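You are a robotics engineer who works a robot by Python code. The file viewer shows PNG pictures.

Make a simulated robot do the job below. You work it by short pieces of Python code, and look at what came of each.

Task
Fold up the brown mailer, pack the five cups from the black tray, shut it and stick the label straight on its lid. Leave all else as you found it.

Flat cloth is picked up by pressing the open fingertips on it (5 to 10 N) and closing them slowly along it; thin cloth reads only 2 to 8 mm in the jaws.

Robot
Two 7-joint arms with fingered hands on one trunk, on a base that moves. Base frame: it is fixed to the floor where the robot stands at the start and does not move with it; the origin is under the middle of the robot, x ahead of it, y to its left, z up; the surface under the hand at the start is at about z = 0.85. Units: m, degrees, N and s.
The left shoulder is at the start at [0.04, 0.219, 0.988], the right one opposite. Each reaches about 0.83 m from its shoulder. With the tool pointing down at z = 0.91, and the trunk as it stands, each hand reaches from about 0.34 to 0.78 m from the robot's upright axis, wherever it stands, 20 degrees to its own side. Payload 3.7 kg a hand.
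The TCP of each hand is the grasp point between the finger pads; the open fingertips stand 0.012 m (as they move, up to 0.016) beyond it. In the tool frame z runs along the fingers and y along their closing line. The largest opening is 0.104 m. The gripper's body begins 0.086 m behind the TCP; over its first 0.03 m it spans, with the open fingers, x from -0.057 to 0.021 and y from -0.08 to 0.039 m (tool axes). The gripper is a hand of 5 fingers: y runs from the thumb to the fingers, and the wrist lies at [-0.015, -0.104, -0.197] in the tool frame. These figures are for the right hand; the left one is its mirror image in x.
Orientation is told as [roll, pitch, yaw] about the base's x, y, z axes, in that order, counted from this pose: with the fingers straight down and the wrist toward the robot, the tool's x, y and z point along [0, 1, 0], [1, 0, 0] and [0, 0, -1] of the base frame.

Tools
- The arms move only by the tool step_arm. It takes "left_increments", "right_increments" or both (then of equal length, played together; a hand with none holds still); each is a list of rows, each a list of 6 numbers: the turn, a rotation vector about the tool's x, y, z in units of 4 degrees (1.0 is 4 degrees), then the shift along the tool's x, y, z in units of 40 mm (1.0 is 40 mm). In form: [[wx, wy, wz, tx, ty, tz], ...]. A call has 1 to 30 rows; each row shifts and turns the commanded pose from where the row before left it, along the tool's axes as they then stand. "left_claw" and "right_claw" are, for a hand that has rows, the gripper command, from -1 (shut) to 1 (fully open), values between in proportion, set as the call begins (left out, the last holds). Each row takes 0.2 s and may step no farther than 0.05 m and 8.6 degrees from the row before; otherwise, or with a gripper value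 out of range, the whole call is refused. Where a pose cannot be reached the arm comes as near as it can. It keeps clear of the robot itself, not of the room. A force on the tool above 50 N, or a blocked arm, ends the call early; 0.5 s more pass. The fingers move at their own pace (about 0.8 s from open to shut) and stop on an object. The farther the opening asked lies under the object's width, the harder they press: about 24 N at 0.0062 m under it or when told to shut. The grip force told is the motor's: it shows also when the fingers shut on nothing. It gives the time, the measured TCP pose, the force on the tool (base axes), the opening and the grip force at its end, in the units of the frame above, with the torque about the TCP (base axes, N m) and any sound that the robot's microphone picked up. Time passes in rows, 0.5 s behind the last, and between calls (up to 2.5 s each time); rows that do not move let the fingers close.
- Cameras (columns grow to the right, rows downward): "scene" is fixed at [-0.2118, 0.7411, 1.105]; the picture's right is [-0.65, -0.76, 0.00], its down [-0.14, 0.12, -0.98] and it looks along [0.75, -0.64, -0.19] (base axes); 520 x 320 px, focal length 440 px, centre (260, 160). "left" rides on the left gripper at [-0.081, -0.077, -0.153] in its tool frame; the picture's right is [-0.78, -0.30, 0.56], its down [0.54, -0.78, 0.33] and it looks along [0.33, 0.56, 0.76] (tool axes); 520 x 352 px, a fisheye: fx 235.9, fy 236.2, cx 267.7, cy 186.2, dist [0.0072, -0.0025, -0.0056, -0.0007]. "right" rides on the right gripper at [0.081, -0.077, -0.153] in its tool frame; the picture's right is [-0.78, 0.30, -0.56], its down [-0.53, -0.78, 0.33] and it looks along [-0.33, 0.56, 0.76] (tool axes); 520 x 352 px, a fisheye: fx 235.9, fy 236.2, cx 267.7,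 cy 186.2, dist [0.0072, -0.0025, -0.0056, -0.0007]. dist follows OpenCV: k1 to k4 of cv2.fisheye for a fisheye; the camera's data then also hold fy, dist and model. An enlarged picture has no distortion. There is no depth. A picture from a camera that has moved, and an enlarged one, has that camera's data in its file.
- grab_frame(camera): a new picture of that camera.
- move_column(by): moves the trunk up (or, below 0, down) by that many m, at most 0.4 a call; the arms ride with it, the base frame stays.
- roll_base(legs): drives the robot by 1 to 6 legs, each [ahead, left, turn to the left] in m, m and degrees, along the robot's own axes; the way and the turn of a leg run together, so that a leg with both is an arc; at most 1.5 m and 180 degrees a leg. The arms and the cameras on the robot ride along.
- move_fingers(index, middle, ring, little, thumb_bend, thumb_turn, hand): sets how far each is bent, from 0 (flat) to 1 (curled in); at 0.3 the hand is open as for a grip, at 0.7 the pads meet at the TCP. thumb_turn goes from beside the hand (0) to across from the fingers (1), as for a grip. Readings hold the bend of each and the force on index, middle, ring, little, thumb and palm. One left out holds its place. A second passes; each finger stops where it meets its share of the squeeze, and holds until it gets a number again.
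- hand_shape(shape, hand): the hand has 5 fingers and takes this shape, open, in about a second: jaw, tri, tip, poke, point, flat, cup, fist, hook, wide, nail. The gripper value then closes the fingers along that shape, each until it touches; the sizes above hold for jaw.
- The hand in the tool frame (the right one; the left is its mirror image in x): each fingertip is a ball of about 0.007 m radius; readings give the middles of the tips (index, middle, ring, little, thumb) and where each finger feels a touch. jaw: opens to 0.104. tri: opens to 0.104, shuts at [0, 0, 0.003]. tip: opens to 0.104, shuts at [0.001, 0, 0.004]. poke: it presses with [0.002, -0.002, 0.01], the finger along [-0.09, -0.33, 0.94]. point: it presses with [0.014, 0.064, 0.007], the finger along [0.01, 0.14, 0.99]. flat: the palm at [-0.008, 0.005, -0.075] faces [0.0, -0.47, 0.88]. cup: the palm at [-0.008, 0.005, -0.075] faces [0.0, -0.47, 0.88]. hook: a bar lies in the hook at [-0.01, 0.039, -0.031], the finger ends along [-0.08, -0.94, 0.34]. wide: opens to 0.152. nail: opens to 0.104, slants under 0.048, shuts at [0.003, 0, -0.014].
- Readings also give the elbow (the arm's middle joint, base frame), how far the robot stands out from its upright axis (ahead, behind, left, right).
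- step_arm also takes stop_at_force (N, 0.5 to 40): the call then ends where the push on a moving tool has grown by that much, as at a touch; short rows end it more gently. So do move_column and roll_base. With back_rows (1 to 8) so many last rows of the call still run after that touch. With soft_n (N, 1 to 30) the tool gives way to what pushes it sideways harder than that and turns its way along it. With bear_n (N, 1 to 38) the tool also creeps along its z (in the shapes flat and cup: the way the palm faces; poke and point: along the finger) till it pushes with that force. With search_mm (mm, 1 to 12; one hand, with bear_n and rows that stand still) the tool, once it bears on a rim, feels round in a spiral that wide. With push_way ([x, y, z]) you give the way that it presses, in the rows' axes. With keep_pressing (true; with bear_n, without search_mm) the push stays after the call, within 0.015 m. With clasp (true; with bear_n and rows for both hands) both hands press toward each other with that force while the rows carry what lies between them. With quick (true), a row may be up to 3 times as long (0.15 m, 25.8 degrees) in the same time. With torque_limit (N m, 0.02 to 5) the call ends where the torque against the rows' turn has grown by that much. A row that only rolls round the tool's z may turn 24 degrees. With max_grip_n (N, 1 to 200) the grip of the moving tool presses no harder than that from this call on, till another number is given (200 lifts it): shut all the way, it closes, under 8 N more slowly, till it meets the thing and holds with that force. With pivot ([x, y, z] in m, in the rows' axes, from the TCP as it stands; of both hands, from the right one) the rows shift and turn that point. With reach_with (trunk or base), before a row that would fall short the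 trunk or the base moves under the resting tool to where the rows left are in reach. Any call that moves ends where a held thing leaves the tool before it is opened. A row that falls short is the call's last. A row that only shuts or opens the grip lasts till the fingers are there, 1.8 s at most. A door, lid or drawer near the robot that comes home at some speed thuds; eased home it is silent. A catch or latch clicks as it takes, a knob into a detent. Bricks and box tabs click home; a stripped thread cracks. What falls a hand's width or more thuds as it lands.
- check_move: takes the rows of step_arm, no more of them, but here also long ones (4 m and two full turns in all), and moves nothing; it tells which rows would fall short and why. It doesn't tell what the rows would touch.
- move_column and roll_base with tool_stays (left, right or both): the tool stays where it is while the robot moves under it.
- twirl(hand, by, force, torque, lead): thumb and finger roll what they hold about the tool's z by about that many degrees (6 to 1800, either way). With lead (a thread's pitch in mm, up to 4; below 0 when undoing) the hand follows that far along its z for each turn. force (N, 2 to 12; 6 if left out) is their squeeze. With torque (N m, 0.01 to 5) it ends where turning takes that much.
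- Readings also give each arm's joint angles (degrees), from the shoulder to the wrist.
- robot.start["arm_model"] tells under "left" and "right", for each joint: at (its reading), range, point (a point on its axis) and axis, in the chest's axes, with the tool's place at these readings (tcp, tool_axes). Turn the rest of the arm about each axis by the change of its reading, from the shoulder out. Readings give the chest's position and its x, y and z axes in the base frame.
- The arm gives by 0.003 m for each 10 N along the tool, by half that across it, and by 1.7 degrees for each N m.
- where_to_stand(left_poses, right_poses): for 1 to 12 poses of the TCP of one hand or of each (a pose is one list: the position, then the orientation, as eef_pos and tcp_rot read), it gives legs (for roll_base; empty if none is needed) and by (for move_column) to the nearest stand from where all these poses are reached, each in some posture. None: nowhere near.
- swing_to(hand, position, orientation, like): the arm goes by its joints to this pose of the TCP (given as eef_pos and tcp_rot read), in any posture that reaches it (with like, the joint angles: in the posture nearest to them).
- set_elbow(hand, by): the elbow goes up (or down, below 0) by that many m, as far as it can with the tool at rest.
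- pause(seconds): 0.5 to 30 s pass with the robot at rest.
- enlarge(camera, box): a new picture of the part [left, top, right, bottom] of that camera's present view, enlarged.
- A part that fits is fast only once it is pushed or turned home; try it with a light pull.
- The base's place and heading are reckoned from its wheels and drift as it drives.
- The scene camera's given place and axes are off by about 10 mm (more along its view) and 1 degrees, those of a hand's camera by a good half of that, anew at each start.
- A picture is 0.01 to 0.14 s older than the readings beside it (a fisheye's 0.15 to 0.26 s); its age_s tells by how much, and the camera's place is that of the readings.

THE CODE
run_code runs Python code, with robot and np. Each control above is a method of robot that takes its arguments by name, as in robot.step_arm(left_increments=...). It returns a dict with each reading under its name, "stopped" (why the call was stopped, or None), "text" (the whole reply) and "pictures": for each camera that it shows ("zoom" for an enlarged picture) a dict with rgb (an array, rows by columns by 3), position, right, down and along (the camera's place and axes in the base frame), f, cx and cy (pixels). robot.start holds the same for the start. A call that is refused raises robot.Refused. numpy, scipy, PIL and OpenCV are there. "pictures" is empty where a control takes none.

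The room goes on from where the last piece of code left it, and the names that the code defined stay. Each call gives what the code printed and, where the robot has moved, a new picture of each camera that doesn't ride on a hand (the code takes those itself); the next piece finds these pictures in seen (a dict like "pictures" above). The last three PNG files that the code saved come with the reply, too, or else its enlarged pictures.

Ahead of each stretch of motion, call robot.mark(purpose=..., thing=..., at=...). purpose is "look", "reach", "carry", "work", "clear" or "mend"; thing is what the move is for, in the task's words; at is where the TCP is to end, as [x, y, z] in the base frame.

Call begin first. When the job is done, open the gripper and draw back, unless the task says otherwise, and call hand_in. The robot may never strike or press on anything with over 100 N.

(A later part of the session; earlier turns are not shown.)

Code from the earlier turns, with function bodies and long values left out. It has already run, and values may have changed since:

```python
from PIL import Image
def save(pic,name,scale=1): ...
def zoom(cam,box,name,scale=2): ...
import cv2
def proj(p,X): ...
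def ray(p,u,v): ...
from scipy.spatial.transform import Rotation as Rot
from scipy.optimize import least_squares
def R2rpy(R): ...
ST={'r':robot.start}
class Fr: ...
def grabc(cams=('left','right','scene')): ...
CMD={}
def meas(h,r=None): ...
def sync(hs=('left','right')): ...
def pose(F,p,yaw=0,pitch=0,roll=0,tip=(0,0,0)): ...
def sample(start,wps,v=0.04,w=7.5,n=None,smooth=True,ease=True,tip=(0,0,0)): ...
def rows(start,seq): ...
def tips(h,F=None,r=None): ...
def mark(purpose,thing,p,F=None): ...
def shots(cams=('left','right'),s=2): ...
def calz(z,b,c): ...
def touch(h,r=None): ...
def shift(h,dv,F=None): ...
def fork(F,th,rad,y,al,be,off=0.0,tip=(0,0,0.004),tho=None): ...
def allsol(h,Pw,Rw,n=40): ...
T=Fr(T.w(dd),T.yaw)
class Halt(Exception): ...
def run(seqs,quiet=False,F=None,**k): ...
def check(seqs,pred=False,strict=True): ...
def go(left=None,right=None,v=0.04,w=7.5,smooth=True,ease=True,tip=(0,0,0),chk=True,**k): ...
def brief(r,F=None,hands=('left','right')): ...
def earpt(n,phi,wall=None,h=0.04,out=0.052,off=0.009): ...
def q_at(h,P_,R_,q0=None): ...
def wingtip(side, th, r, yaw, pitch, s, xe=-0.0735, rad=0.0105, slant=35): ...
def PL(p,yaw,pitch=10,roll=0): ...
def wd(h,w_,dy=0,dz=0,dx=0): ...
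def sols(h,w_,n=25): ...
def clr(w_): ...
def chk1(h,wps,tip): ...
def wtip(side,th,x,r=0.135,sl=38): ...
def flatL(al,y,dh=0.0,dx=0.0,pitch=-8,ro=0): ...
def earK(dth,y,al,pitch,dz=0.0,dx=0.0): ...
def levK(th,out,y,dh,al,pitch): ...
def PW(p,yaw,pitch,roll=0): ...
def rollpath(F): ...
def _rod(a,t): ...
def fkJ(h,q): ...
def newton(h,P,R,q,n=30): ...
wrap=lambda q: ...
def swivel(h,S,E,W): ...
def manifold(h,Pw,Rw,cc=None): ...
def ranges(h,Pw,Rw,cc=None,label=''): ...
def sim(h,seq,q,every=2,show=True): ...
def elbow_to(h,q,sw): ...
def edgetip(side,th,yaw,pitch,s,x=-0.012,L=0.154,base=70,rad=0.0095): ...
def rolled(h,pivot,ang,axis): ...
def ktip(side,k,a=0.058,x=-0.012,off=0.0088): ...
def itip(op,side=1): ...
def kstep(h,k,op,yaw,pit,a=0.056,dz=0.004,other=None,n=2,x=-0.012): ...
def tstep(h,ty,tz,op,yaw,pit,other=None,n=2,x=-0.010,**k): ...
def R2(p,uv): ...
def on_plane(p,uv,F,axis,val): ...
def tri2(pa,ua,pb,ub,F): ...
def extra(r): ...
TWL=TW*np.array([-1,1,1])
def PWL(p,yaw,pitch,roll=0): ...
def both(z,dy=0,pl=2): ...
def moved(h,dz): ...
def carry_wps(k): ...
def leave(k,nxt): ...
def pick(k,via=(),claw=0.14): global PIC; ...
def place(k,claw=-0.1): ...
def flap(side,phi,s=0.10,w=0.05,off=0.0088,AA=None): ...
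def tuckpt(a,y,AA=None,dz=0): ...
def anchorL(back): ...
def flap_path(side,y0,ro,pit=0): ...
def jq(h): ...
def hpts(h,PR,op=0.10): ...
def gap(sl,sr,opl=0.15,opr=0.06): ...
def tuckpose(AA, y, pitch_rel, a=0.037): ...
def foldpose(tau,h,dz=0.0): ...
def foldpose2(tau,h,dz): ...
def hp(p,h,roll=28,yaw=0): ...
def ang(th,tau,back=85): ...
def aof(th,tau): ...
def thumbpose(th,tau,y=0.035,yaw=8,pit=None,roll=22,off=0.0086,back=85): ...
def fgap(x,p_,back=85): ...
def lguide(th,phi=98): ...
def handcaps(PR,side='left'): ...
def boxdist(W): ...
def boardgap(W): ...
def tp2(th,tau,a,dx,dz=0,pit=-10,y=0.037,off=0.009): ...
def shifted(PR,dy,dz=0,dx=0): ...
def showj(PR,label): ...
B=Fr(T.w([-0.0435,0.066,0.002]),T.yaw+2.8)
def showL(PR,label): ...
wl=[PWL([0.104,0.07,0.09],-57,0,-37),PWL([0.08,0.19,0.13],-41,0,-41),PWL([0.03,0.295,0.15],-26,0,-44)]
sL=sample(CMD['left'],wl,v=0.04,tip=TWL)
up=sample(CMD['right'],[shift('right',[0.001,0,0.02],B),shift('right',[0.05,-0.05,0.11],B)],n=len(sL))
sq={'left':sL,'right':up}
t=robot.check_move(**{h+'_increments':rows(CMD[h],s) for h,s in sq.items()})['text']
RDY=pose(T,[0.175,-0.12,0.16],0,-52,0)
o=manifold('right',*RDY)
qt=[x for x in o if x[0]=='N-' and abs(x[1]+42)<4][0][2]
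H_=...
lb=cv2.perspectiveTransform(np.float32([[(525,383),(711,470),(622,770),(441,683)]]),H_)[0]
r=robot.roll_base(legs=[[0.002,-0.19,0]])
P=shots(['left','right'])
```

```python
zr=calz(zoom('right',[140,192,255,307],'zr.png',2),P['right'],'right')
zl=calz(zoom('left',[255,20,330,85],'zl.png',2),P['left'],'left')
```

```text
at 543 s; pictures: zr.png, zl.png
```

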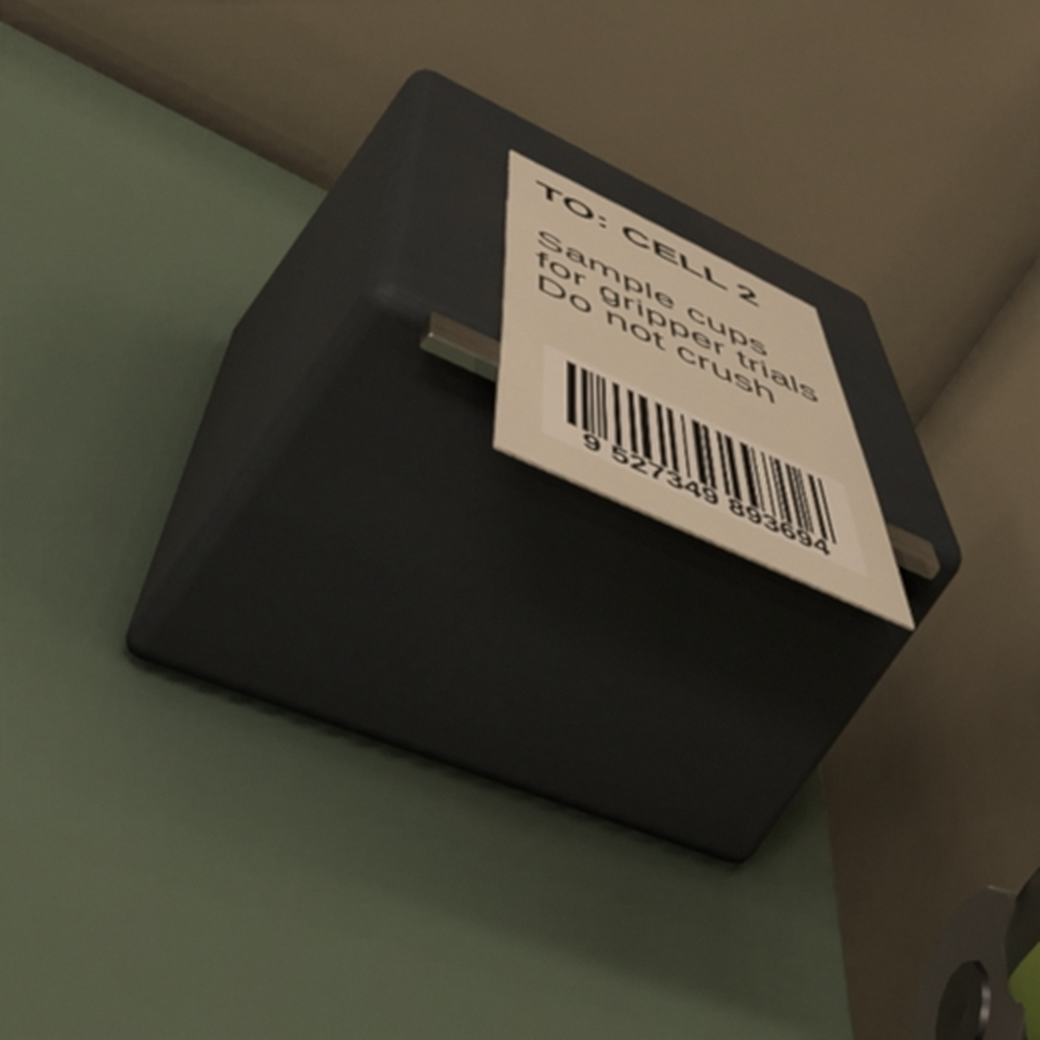

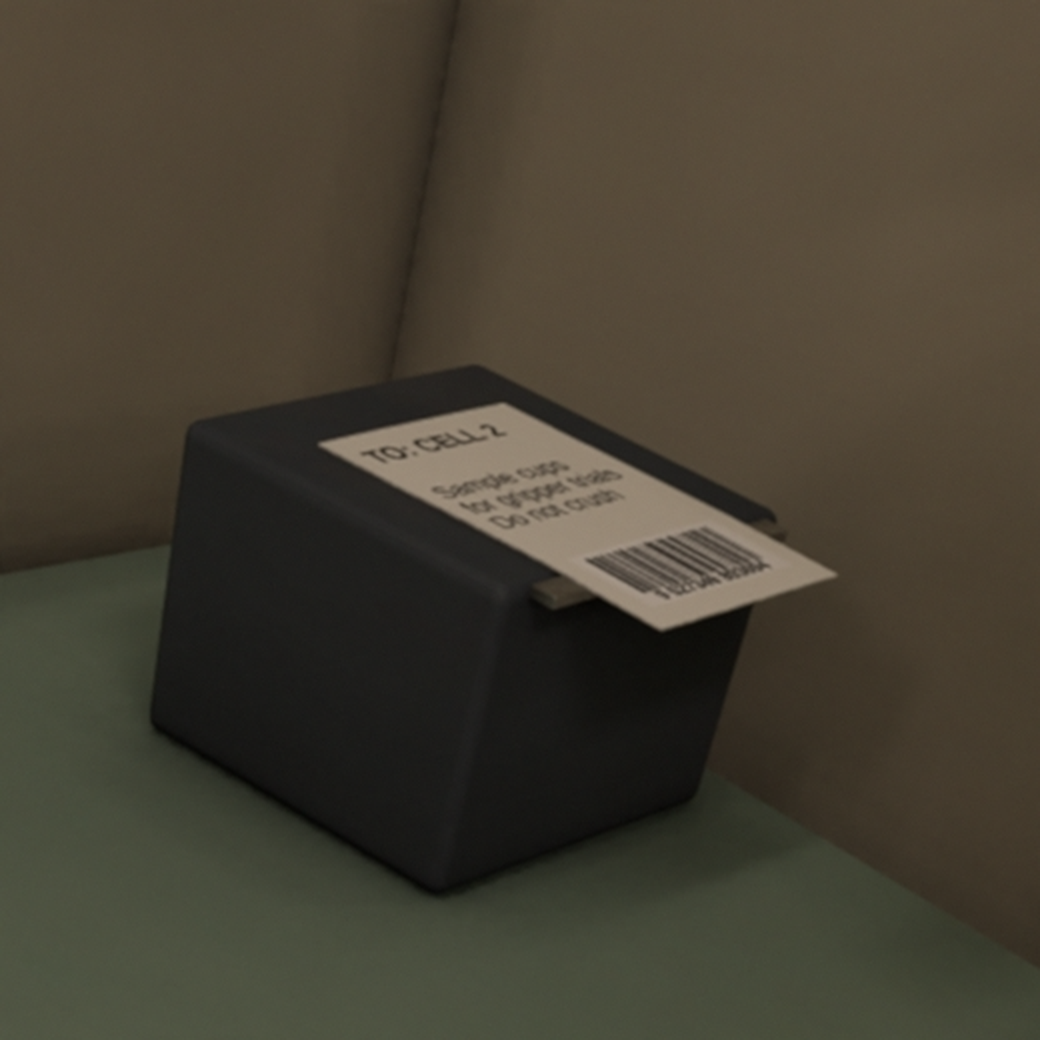

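```python
cr={'BL':(510,150),'BR':(816,309),'FR':(914,630),'FL':(493,447)}
cl={'BL':(317,443),'BR':(503,403),'FR':(838,574),'FL':(660,631)}
for k in cr: print(k,tri2(zr,cr[k],zl,cl[k],T),'R-plane',np.round(on_plane(zr,cr[k],T,2,0.070),4))
print('bar',np.round(on_plane(zr,(424,334),T,2,0.070),4),np.round(on_plane(zr,(937,567),T,2,0.070),4),'bottom',np.round(on_plane(zr,(128,652),T,2,0.002),4),np.round(on_plane(zr,(745,862),T,2,0.002),4))
LC={'BL':(1,1),'BR':(1,-1),'FR':(-1,-1),'FL':(-1,1)}
def fitlabel(obsl,Lx=0.12,Ly=0.08,x0=None,F=None):
    F=F or T
    def mk(x): return F.w(x[:3]),F.R@Rot.from_euler('ZYX',x[3:6],degrees=True).as_matrix()
    def f(x):
        o,Rr=mk(x); res=[]
        for p,uv,k in obsl:
            X=o+Rr@np.array([LC[k][0]*Lx/2,LC[k][1]*Ly/2,0]); w=ray(p,(uv[0]+.5)/2-.5,(uv[1]+.5)/2-.5); dd=X-p['position']; res+=list((dd-w*(dd@w))*1000)
        return np.array(res)
    s=least_squares(f,x0 if x0 is not None else [0.35,-0.33,0.07,5,0,0],x_scale=[.01]*3+[1]*3)
    print('label centre',np.round(s.x[:3],4),'ypr',np.round(s.x[3:],1),'res',np.round(np.linalg.norm(s.fun.reshape(-1,3),axis=1),2)); return mk(s.x)
Lo,LR=fitlabel([(zr,cr[k],k) for k in cr])
print('near edge mid',T.l(Lo-LR[:,0]*0.06))
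print('table right edge',np.round(on_plane(zr,(822,770),T,2,0.002),3),np.round(on_plane(zr,(852,1035),T,2,0.002),3))
```

```text
BL (array([ 0.3883, -0.2666,  0.0738]), 0.0033) R-plane [ 0.3947 -0.2671  0.07  ]
BR (array([ 0.3982, -0.3463,  0.0725]), 0.0026) R-plane [ 0.4015 -0.3472  0.07  ]
FR (array([ 0.282 , -0.3576,  0.0705]), 0.0045) R-plane [ 0.2778 -0.3558  0.07  ]
FL (array([ 0.2728, -0.2775,  0.0714]), 0.0046) R-plane [ 0.2706 -0.2772  0.07  ]
bar [ 0.2945 -0.2621  0.07  ] [ 0.3043 -0.3653  0.07  ] bottom [ 0.2933 -0.2523  0.002 ] [ 0.3047 -0.3686  0.002 ]
label centre [ 0.3369 -0.3122  0.0695] ypr [ 5.1 -0.9  0. ] res [0.1  0.11 0.08 0.07]
near edge mid [ 0.2772 -0.3175  0.0685]
table right edge [ 0.343 -0.39   0.002] [ 0.273 -0.389  0.002]
at 543 s; pictures: none, as the robot has not moved
```

```python
L=Fr(T.w([0.2772,-0.3175,0.0]),T.yaw+5.1)
PRE=pose(L,[-0.028,0.008,0.073],0,-62,0); PK=pose(L,[0.013,0.008,0.071],0,-62,0)
sR=sample(CMD['right'],[pose(L,[-0.062,0.011,0.105],-1.5,-58,0),PRE],v=0.022)
q=sim('right',sR+[PK],jq('right'),every=2)
t=robot.check_move(right_increments=rows(CMD['right'],sR+[PK]))['text']; print(t[:100]); assert 'fall short' not in t
mark('reach','label on its dispenser',L.l(PK[0]),L)
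r=run({'right':sR},F=L,right_claw=0.034/0.152*2-1)
print(r['right_joint angles'],T.l(np.array(r['right_elbow'])),r['right_shape'],tips('right',L))
P=grabc(['left','right'])
save(P['right'],'right.png',2)
zr=calz(zoom('right',[190,130,340,280],'zr.png',2),P['right'],'right')
zl=calz(zoom('left',[260,20,440,140],'zl.png',2),P['left'],'left')
```

```text
0 [  8.  35.  11.  92.  50. -16. -16.] elb [-0.312 -0.298  0.121] wr [-0.027 -0.329  0.183] sw -35  
2 [ 12.  50. -16.  79.  63.  12. -11.] elb [-0.299 -0.352  0.175] wr [-0.01  -0.34   0.127] sw -63  
4 [ 25.  49. -35.  62.  53.  27.   5.] elb [-0.255 -0.341  0.185] wr [ 0.02  -0.346  0.082] sw -72  
6 [ 40.  42. -47.  42.  44.  33.  16.] elb [-0.196 -0.304  0.193] wr [ 0.068 -0.343  0.071] sw -72  
every row is in reach
right fingertips at the last pose, as now bent (base frame): [[0.724, -0.276, 
t 544.4 stopped: None
  left tcp [-0.3173  0.5484  0.1432] ypr [-28.2   0.2 -43.9] F [ 0.   0.  -0.7] ff [0.0, 0.0, 0.0, 0.1, 0.0, 0.0] open 0.1516 err [ 0.7 -0.6  0.7] elbow [-0.246  0.585  0.449]
  right tcp [-0.028   0.0085  0.0742] ypr [ -0.  -62.2   0.3] F [ 0.3 -0.1  0.1] ff [0.1, 0.1, 0.0, 0.0, 0.0, 0.1] open 0.0306 err [0.  0.5 1.2] elbow [-0.247 -0.333  0.184]
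[27.9, 48.1, -38.3, 57.9, 51.5, 29.9, 7.5] [-0.2474 -0.3328  0.1843] wide [[-0.0165  0.0146  0.0903]
 [-0.0139 -0.0021  0.0921]
 [-0.0159 -0.0204  0.0957]
 [-0.026  -0.0334  0.1039]
 [-0.0358  0.0087  0.0554]]
at 544 s; pictures: scene, right.png, zr.png, zl.png
```

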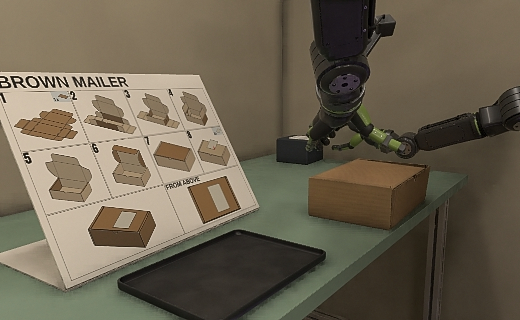

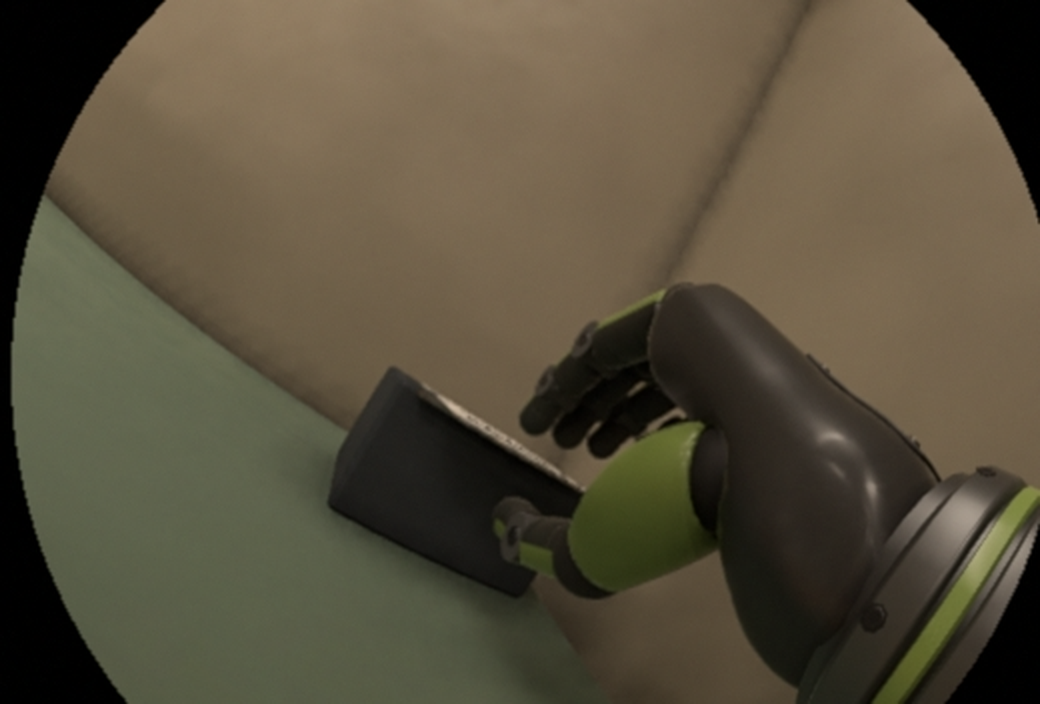

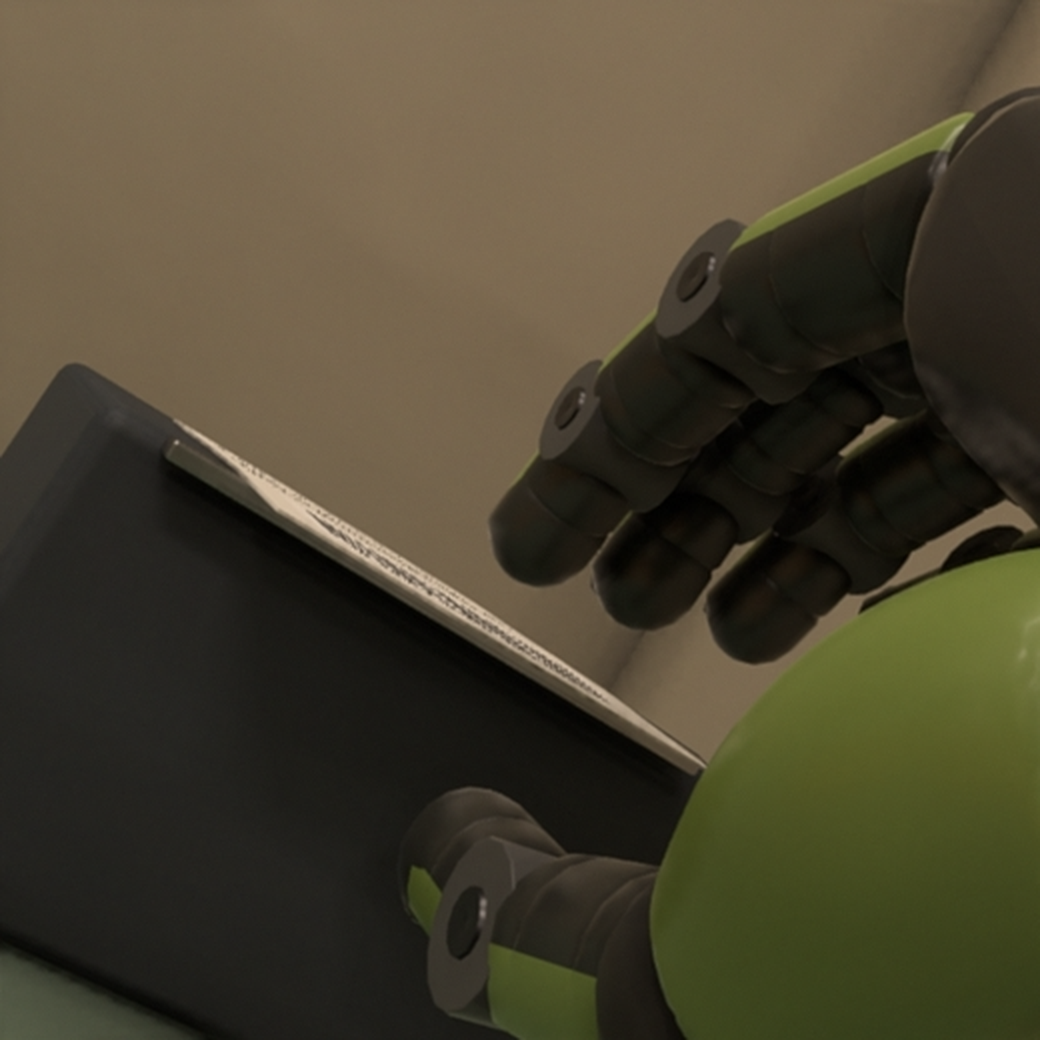

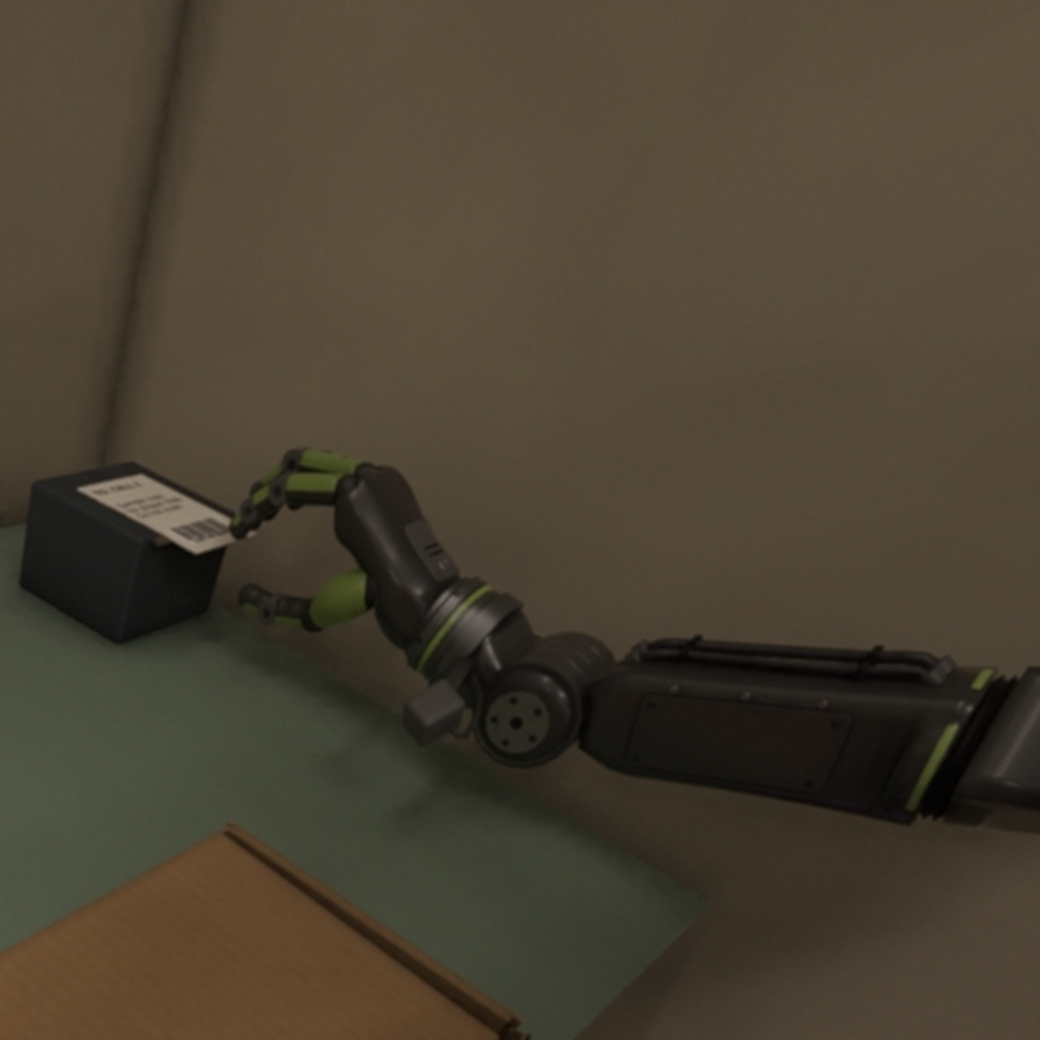

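```python
def drawpts(p,W,name,s=2):
    im=np.array(Image.fromarray(np.clip(p['rgb']*1.3,0,255).astype(np.uint8)).resize((p['rgb'].shape[1]*s,p['rgb'].shape[0]*s),Image.LANCZOS))
    for u in (proj(p,np.array(W))+0.5)*s-0.5: cv2.drawMarker(im,(int(u[0]),int(u[1])),(255,0,255),0,14,1)
    Image.fromarray(im).save(name)
W=[Lo+LR@np.array([a*0.06,b*0.04,0]) for a,b in LC.values()]+list(L.w(tips('right',L)))
drawpts(zr,W,'ov.png')
W2=W
drawpts(zl,W2,'ov2.png')
```

```text
at 544 s; pictures: ov.png, ov2.png
```

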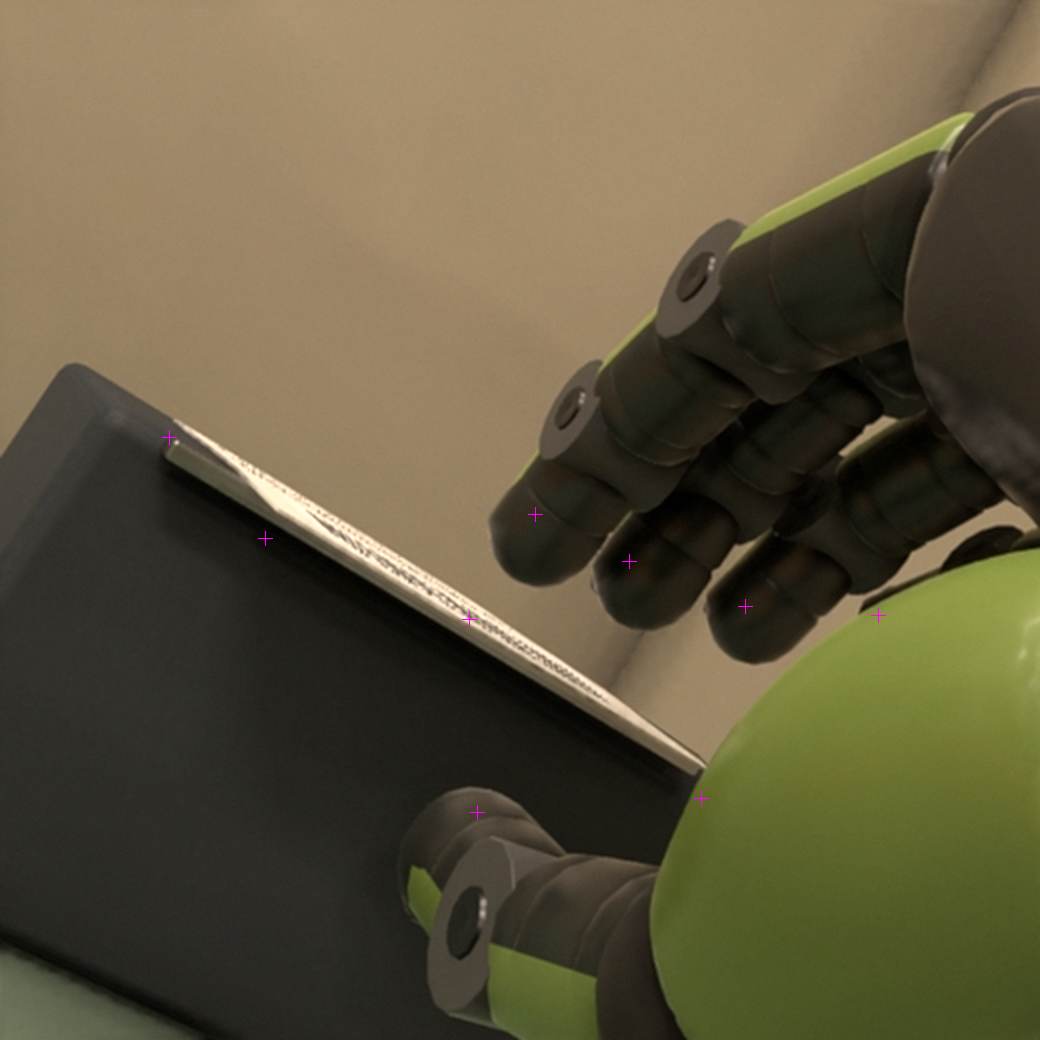

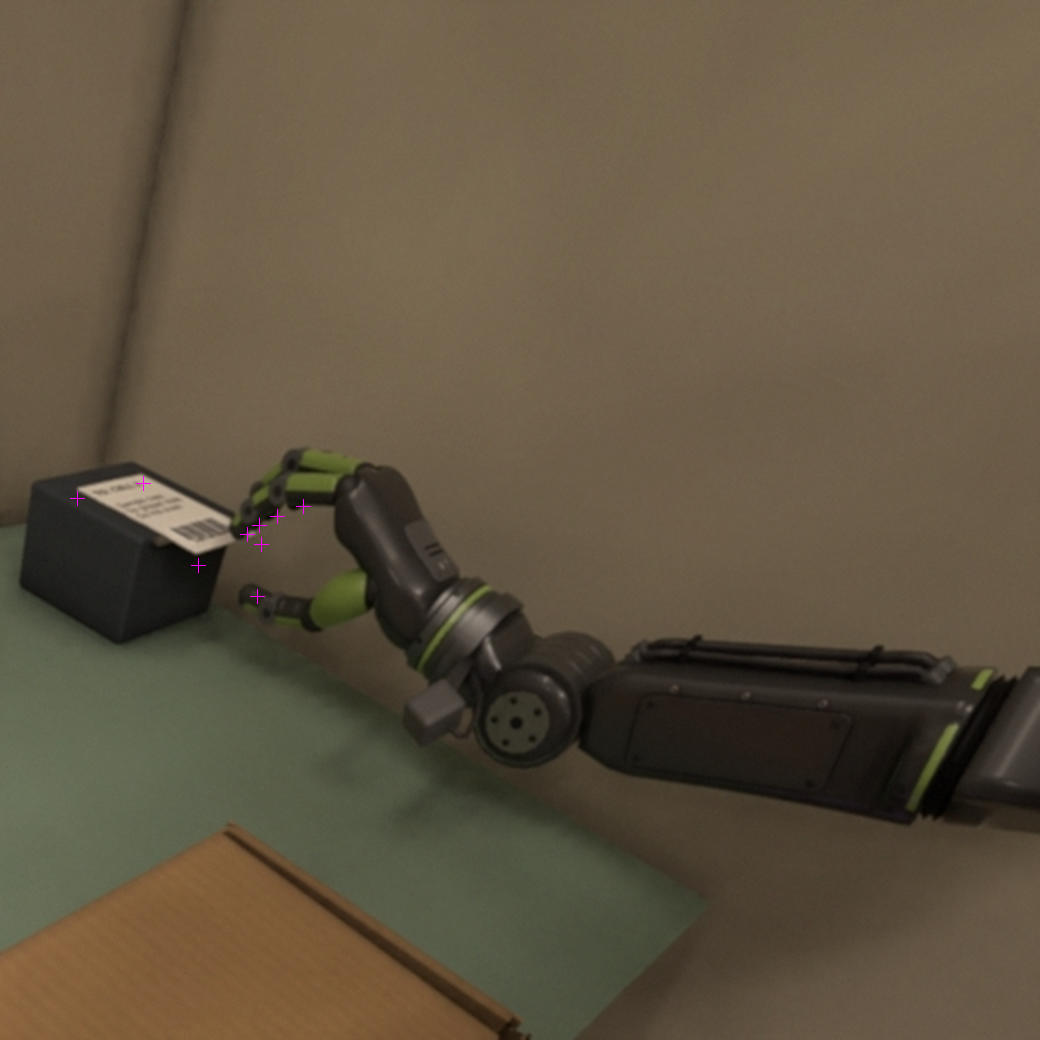

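```python
Pm,Rm=meas('right'); ct=Rm.T@(zr['position']-Pm)
Po,Ro=pose(T,[0.1904,-0.3105,0.159],-0.1,-51.7,0.2); co=Po+Ro@ct
X=Lo+LR@np.array([-0.06,0.04,0]); wa=(X-co)/np.linalg.norm(X-co); wb=R2(zr,(276,512))
tt=np.linalg.lstsq(np.c_[wa,-wb],zr['position']-co,rcond=None)[0]; a_,b_=co+tt[0]*wa,zr['position']+tt[1]*wb
print(L.l(a_),L.l(b_),'scale',tt[0]/np.linalg.norm(X-co))
print(tri2(zr,(276,512),zl,(196,553),L),tri2(zr,(538,535),zl,(238,528),L),tips('right',L)[0],tri2(zr,(468,842),zl,(249,595),L),tips('right',L)[4])
```

```text
[-0.008   0.0423  0.0726] [-0.0079  0.0426  0.0726] scale 0.9677348038213074
(array([0.0062, 0.0388, 0.0731]), 0.002) (array([-0.0033,  0.0074,  0.0886]), 0.0004) [-0.0165  0.0146  0.0903] (array([-0.0253,  0.0025,  0.0505]), 0.0009) [-0.0358  0.0087  0.0554]
at 544 s; pictures: none, as the robot has not moved
```

```python
PK=pose(L,[0.0055,0.011,0.0758],0,-62,0)
sR=sample(CMD['right'],[pose(L,[-0.012,0.010,0.0755],0,-62,0),PK],v=0.012)
r=run({'right':sR},F=L,quiet=True); brief(r,L,hands=('right',))
assert np.linalg.norm(r['right_ft_force'])<2.5
r=run({'right':[PK]*3},F=L,right_claw=-1,max_grip_n=200)
print(tips('right',L),[None if x is None else np.round(L.l(B.w(x)),4) for x in (touch('right') or [])])
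P=grabc(['left','right'])
zr=calz(zoom('right',[190,130,340,280],'zr.png',2),P['right'],'right')
zl=calz(zoom('left',[260,25,360,95],'zl.png',2),P['left'],'left')
```

```text
t 545.7 stopped: None
  right tcp [0.0059 0.0117 0.0751] ypr [  0.1 -62.2   0.1] F [-0.7 -0.2  0.1] ff [0.0, 0.1, 0.0, 0.0, 0.0, 0.0] open 0.0342 err [ 0.4  0.7 -0.7] elbow [-0.21  -0.313  0.193]
t 547.8 stopped: None
  left tcp [-0.3173  0.5494  0.1414] ypr [-28.    0.2 -43.9] F [ 0.  -0.2 -0.2] ff [0.0, 0.0, 0.0, 0.1, 0.1, 0.0] open 0.1516 err [ 0.7  0.3 -1.1] elbow [-0.246  0.585  0.449]
  right tcp [0.0078 0.0116 0.0786] ypr [  0.6 -62.6  -0.6] F [ 1.1 -0.1  4.5] ff [12.2, 6.5, 6.3, 0.1, 18.6, 0.1] open 0.0014 err [2.3 0.6 2.8] elbow [-0.208 -0.313  0.194]
[[ 0.0135  0.0138  0.0823]
 [ 0.0137  0.0016  0.083 ]
 [ 0.0112 -0.0159  0.082 ]
 [ 0.0001 -0.0306  0.0881]
 [ 0.0074  0.0119  0.0748]] [array([0.0124, 0.0134, 0.0786]), array([0.0146, 0.002 , 0.0786]), array([ 0.0102, -0.0165,  0.0789]), None, array([0.0074, 0.0124, 0.079 ])]
at 548 s; pictures: scene, zr.png, zl.png
```

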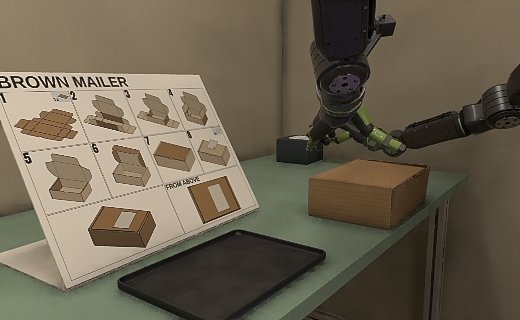

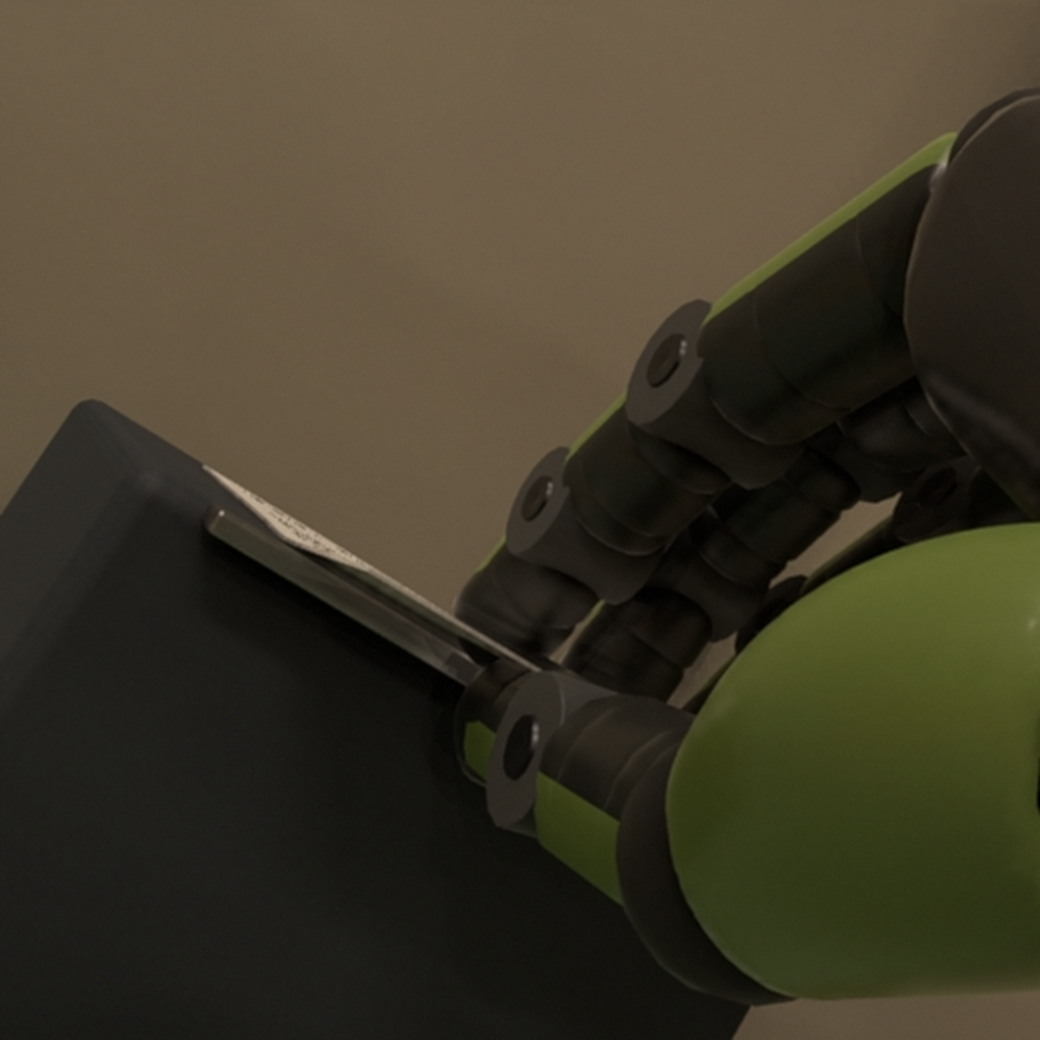

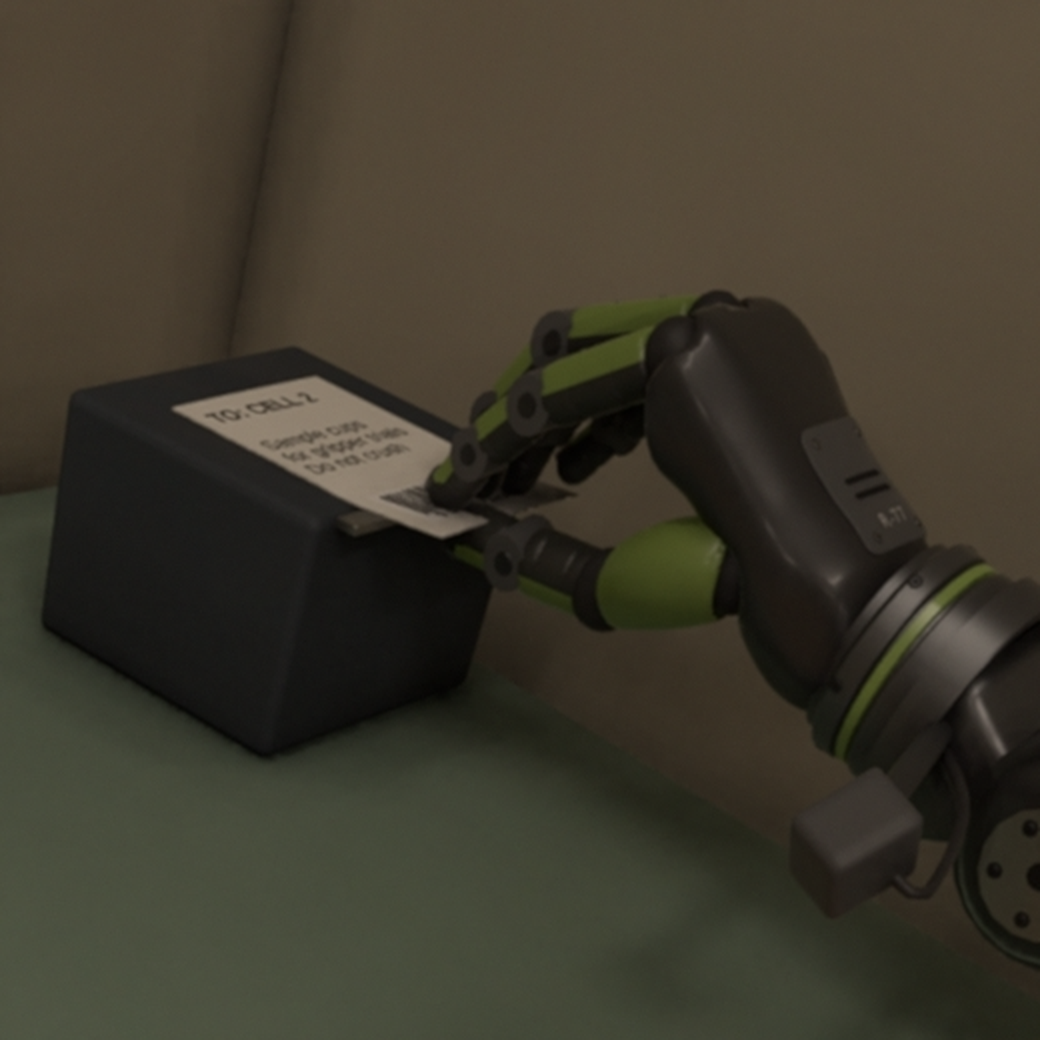

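```python
mark('carry','label, peeled off the dispenser',[0.02,0.011,0.14],L)
sR=[pose(L,[0.0065+dx,0.011,0.0758+dz],0,-62,0) for dx,dz in [(0.0005,0.006),(0.001,0.013),(0.0025,0.021),(0.004,0.030)]]
r=run({'right':sR},F=L)
print(tips('right',L),T.l(np.array(r['right_elbow'])))
P=grabc(['left','right'])
zr=calz(zoom('right',[190,130,340,280],'zr.png',2),P['right'],'right')
zl=calz(zoom('left',[260,15,360,85],'zl.png',2),P['left'],'left')
```

```text
t 549.1 stopped: None
  left tcp [-0.3172  0.5488  0.1415] ypr [-28.    0.2 -43.9] F [-0.5 -0.3 -0.9] ff [0.0, 0.1, 0.0, 0.2, 0.0, 0.1] open 0.1516 err [ 0.8 -0.2 -1. ] elbow [-0.246  0.585  0.449]
  right tcp [0.0103 0.0126 0.1061] ypr [  0.1 -62.1  -0.2] F [-0.5  0.7  0.7] ff [14.1, 4.7, 0.3, 0.1, 18.5, 0.1] open 0.0007 err [-0.2  1.6  0.3] elbow [-0.214 -0.324  0.196]
[[ 0.0149  0.0149  0.1083]
 [ 0.0154  0.0023  0.1091]
 [ 0.0093 -0.0142  0.1061]
 [ 0.0027 -0.0296  0.1155]
 [ 0.01    0.0141  0.1024]] [-0.2136 -0.3243  0.1963]
at 549 s; pictures: scene, zr.png, zl.png
```

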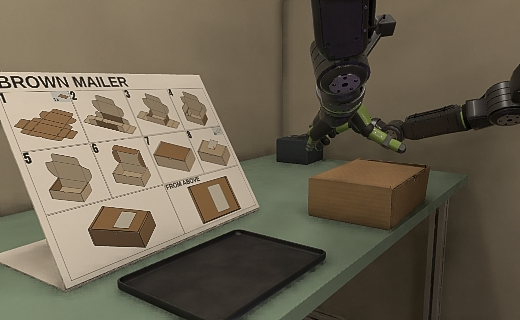

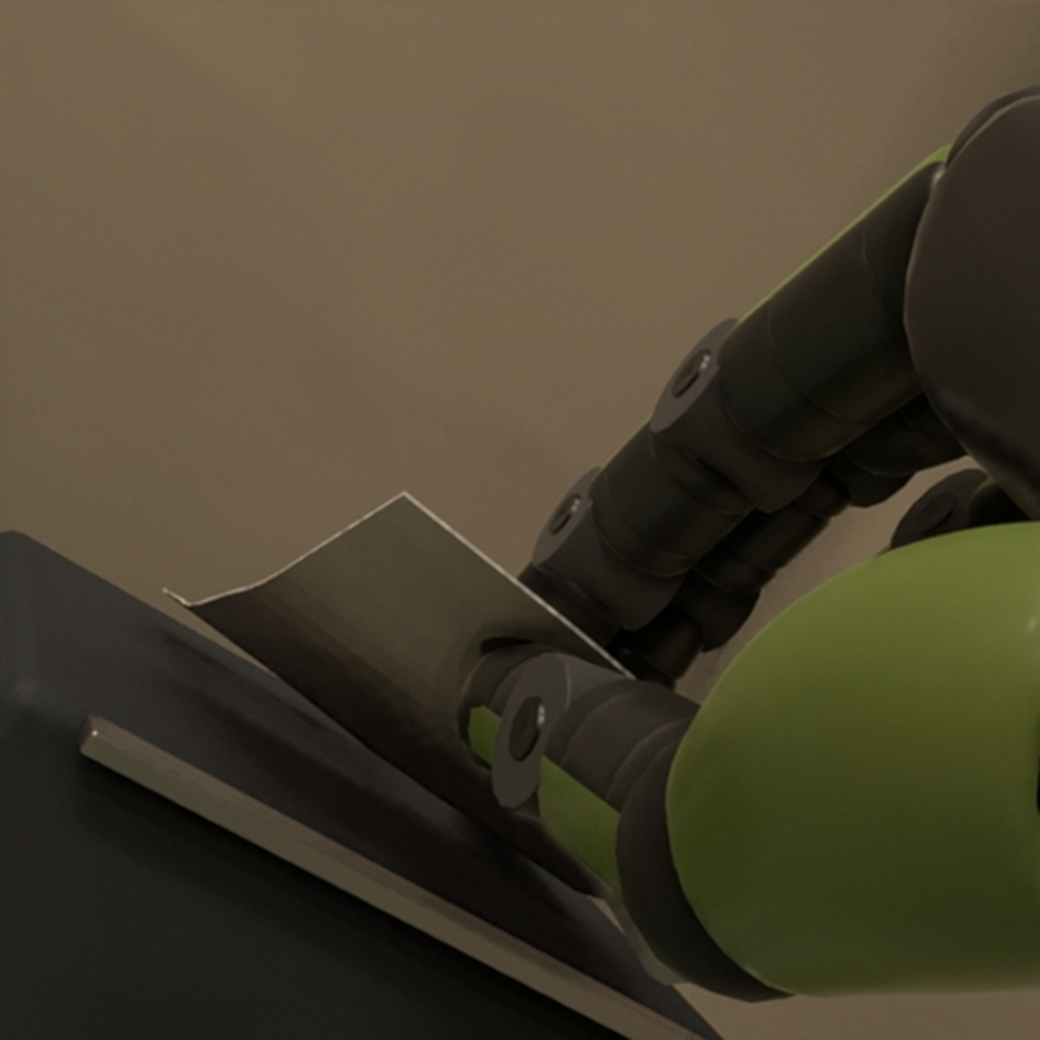

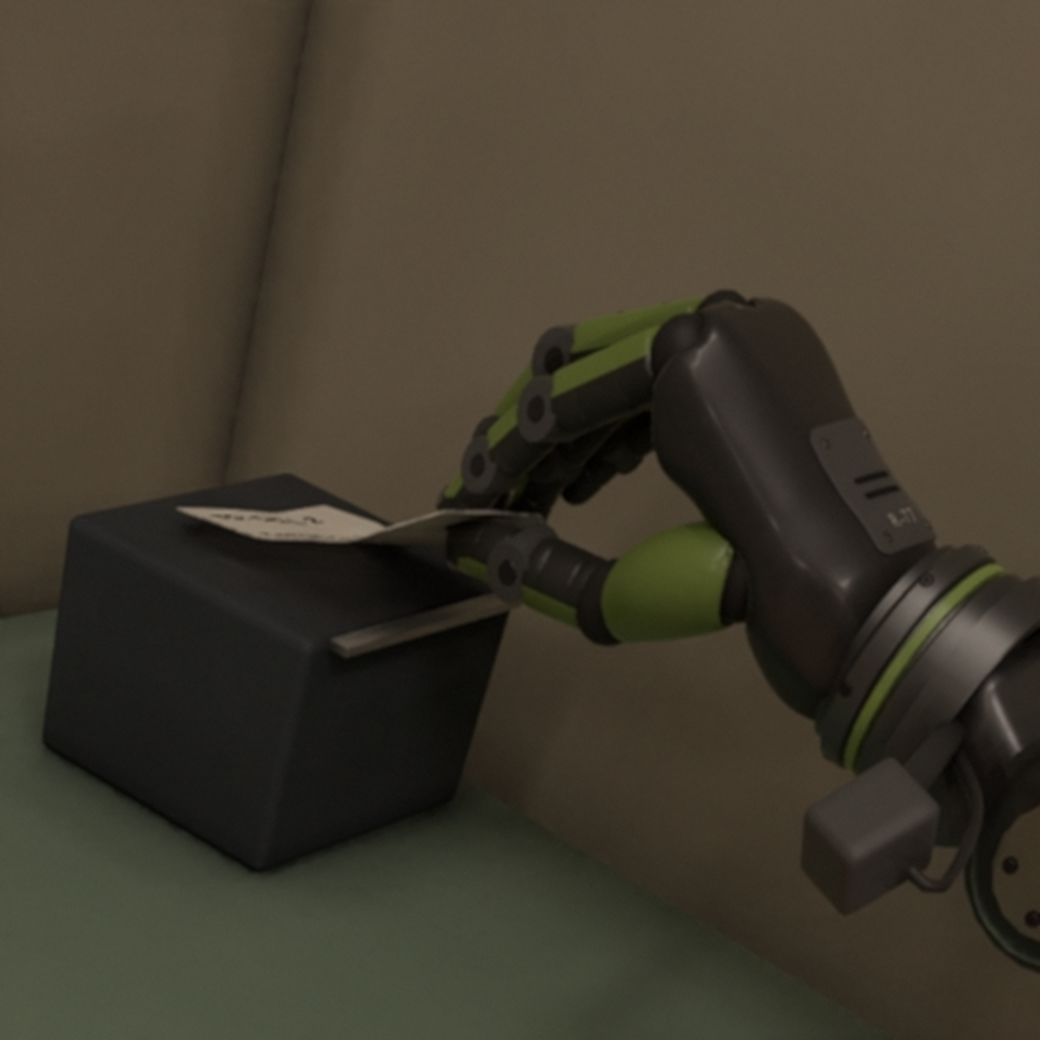

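```python
sR=sample(CMD['right'],[pose(L,[0.016,0.014,0.14],0,-63,0),pose(L,[0.005,0.04,0.178],0,-66,0),pose(T,[0.20,-0.19,0.205],5,-68,-3),pose(T,[0.06,-0.05,0.205],4,-72,-5)],v=0.03)
q=sim('right',sR,jq('right'),every=2)
t=robot.check_move(right_increments=rows(CMD['right'],sR))['text']; print(t[:100]); assert 'fall short' not in t
print(gap([CMD['left']]*3,sR[-3:],opr=0))
```

```text
0 [ 38.  47. -41.  54.  48.  24.  11.] elb [-0.212 -0.325  0.203] wr [ 0.069 -0.34   0.12 ] sw -69  
2 [ 32.  47. -29.  67.  53.  16.  -0.] elb [-0.229 -0.329  0.193] wr [ 0.062 -0.319  0.16 ] sw -60  
4 [ 19.  35.  -5.  84.  54.   2. -20.] elb [-0.26  -0.286  0.133] wr [ 0.03  -0.273  0.176] sw -38  
6 [ 12.  19.   8.  98.  45.  -9. -26.] elb [-0.287 -0.215  0.086] wr [-0.01  -0.227  0.183] sw -18  
8 [  7.   8.  11. 109.  37. -12. -29.] elb [-0.319 -0.158  0.065] wr [-0.05  -0.182  0.179] sw -7  
10 [  0.  -1.   9. 118.  32. -12. -32.] elb [-0.357 -0.111  0.057] wr [-0.09  -0.138  0.174] sw 1  
12 [ -7.  -8.   5. 124.  27.  -9. -35.] elb [-0.401 -0.071  0.06 ] wr [-0.13  -0.094  0.17 ] sw 9  
14 [-14. -13.  -1. 128.  24.  -5. -38.] elb [-0.436 -0.05   0.068] wr [-0.16  -0.063  0.167] sw 16  
every row is in reach
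right fingertips at the last pose, as now bent (base frame): [[0.429, -0.077, 
[(np.float64(0.178), 0, 8), (np.float64(0.168), 0, 8), (np.float64(0.165), 0, 8)]
at 549 s; pictures: scene
```

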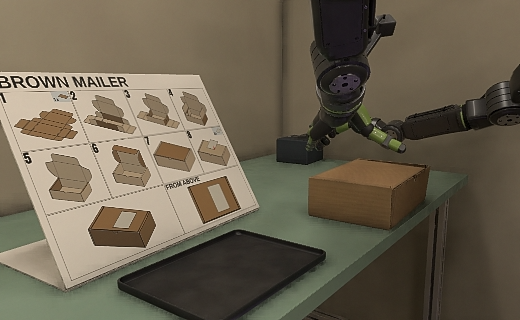

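```python
mark('carry','label to the lid of the mailer',B.l(sR[-1][0]))
r=run({'right':sR},F=T)
print(r['right_joint angles'],r['right_opening'])
P=grabc(['left','right'])
save(P['left'],'left.png',2); save(P['right'],'right.png',2)
zs=calz(zoom('scene',[270,60,450,240],'zs.png',2),seen['scene'],'scene')
```

```text
t 554.9 stopped: None
  left tcp [-0.0877  0.2029  0.1412] ypr [-23.1   0.2 -43.9] F [ 0.2 -0.4  0. ] ff [0.0, 0.0, 0.0, 0.1, 0.0, 0.0] open 0.1516 err [ 0.7  1.8 -1.3] elbow [-0.246  0.585  0.449]
  right tcp [ 0.0605 -0.0475  0.2065] ypr [  4.6 -71.9  -5.6] F [-0.3  0.4  0.8] ff [6.2, 5.9, 0.9, 0.0, 17.6, 0.0] open 0.0004 err [0.5 2.5 1.5] elbow [-0.406 -0.184  0.062]
[-9.7, 12.8, -16.1, 128.1, -72.1, -25.5, 70.4] 0.0004
at 555 s; pictures: scene, left.png, right.png, zs.png
```

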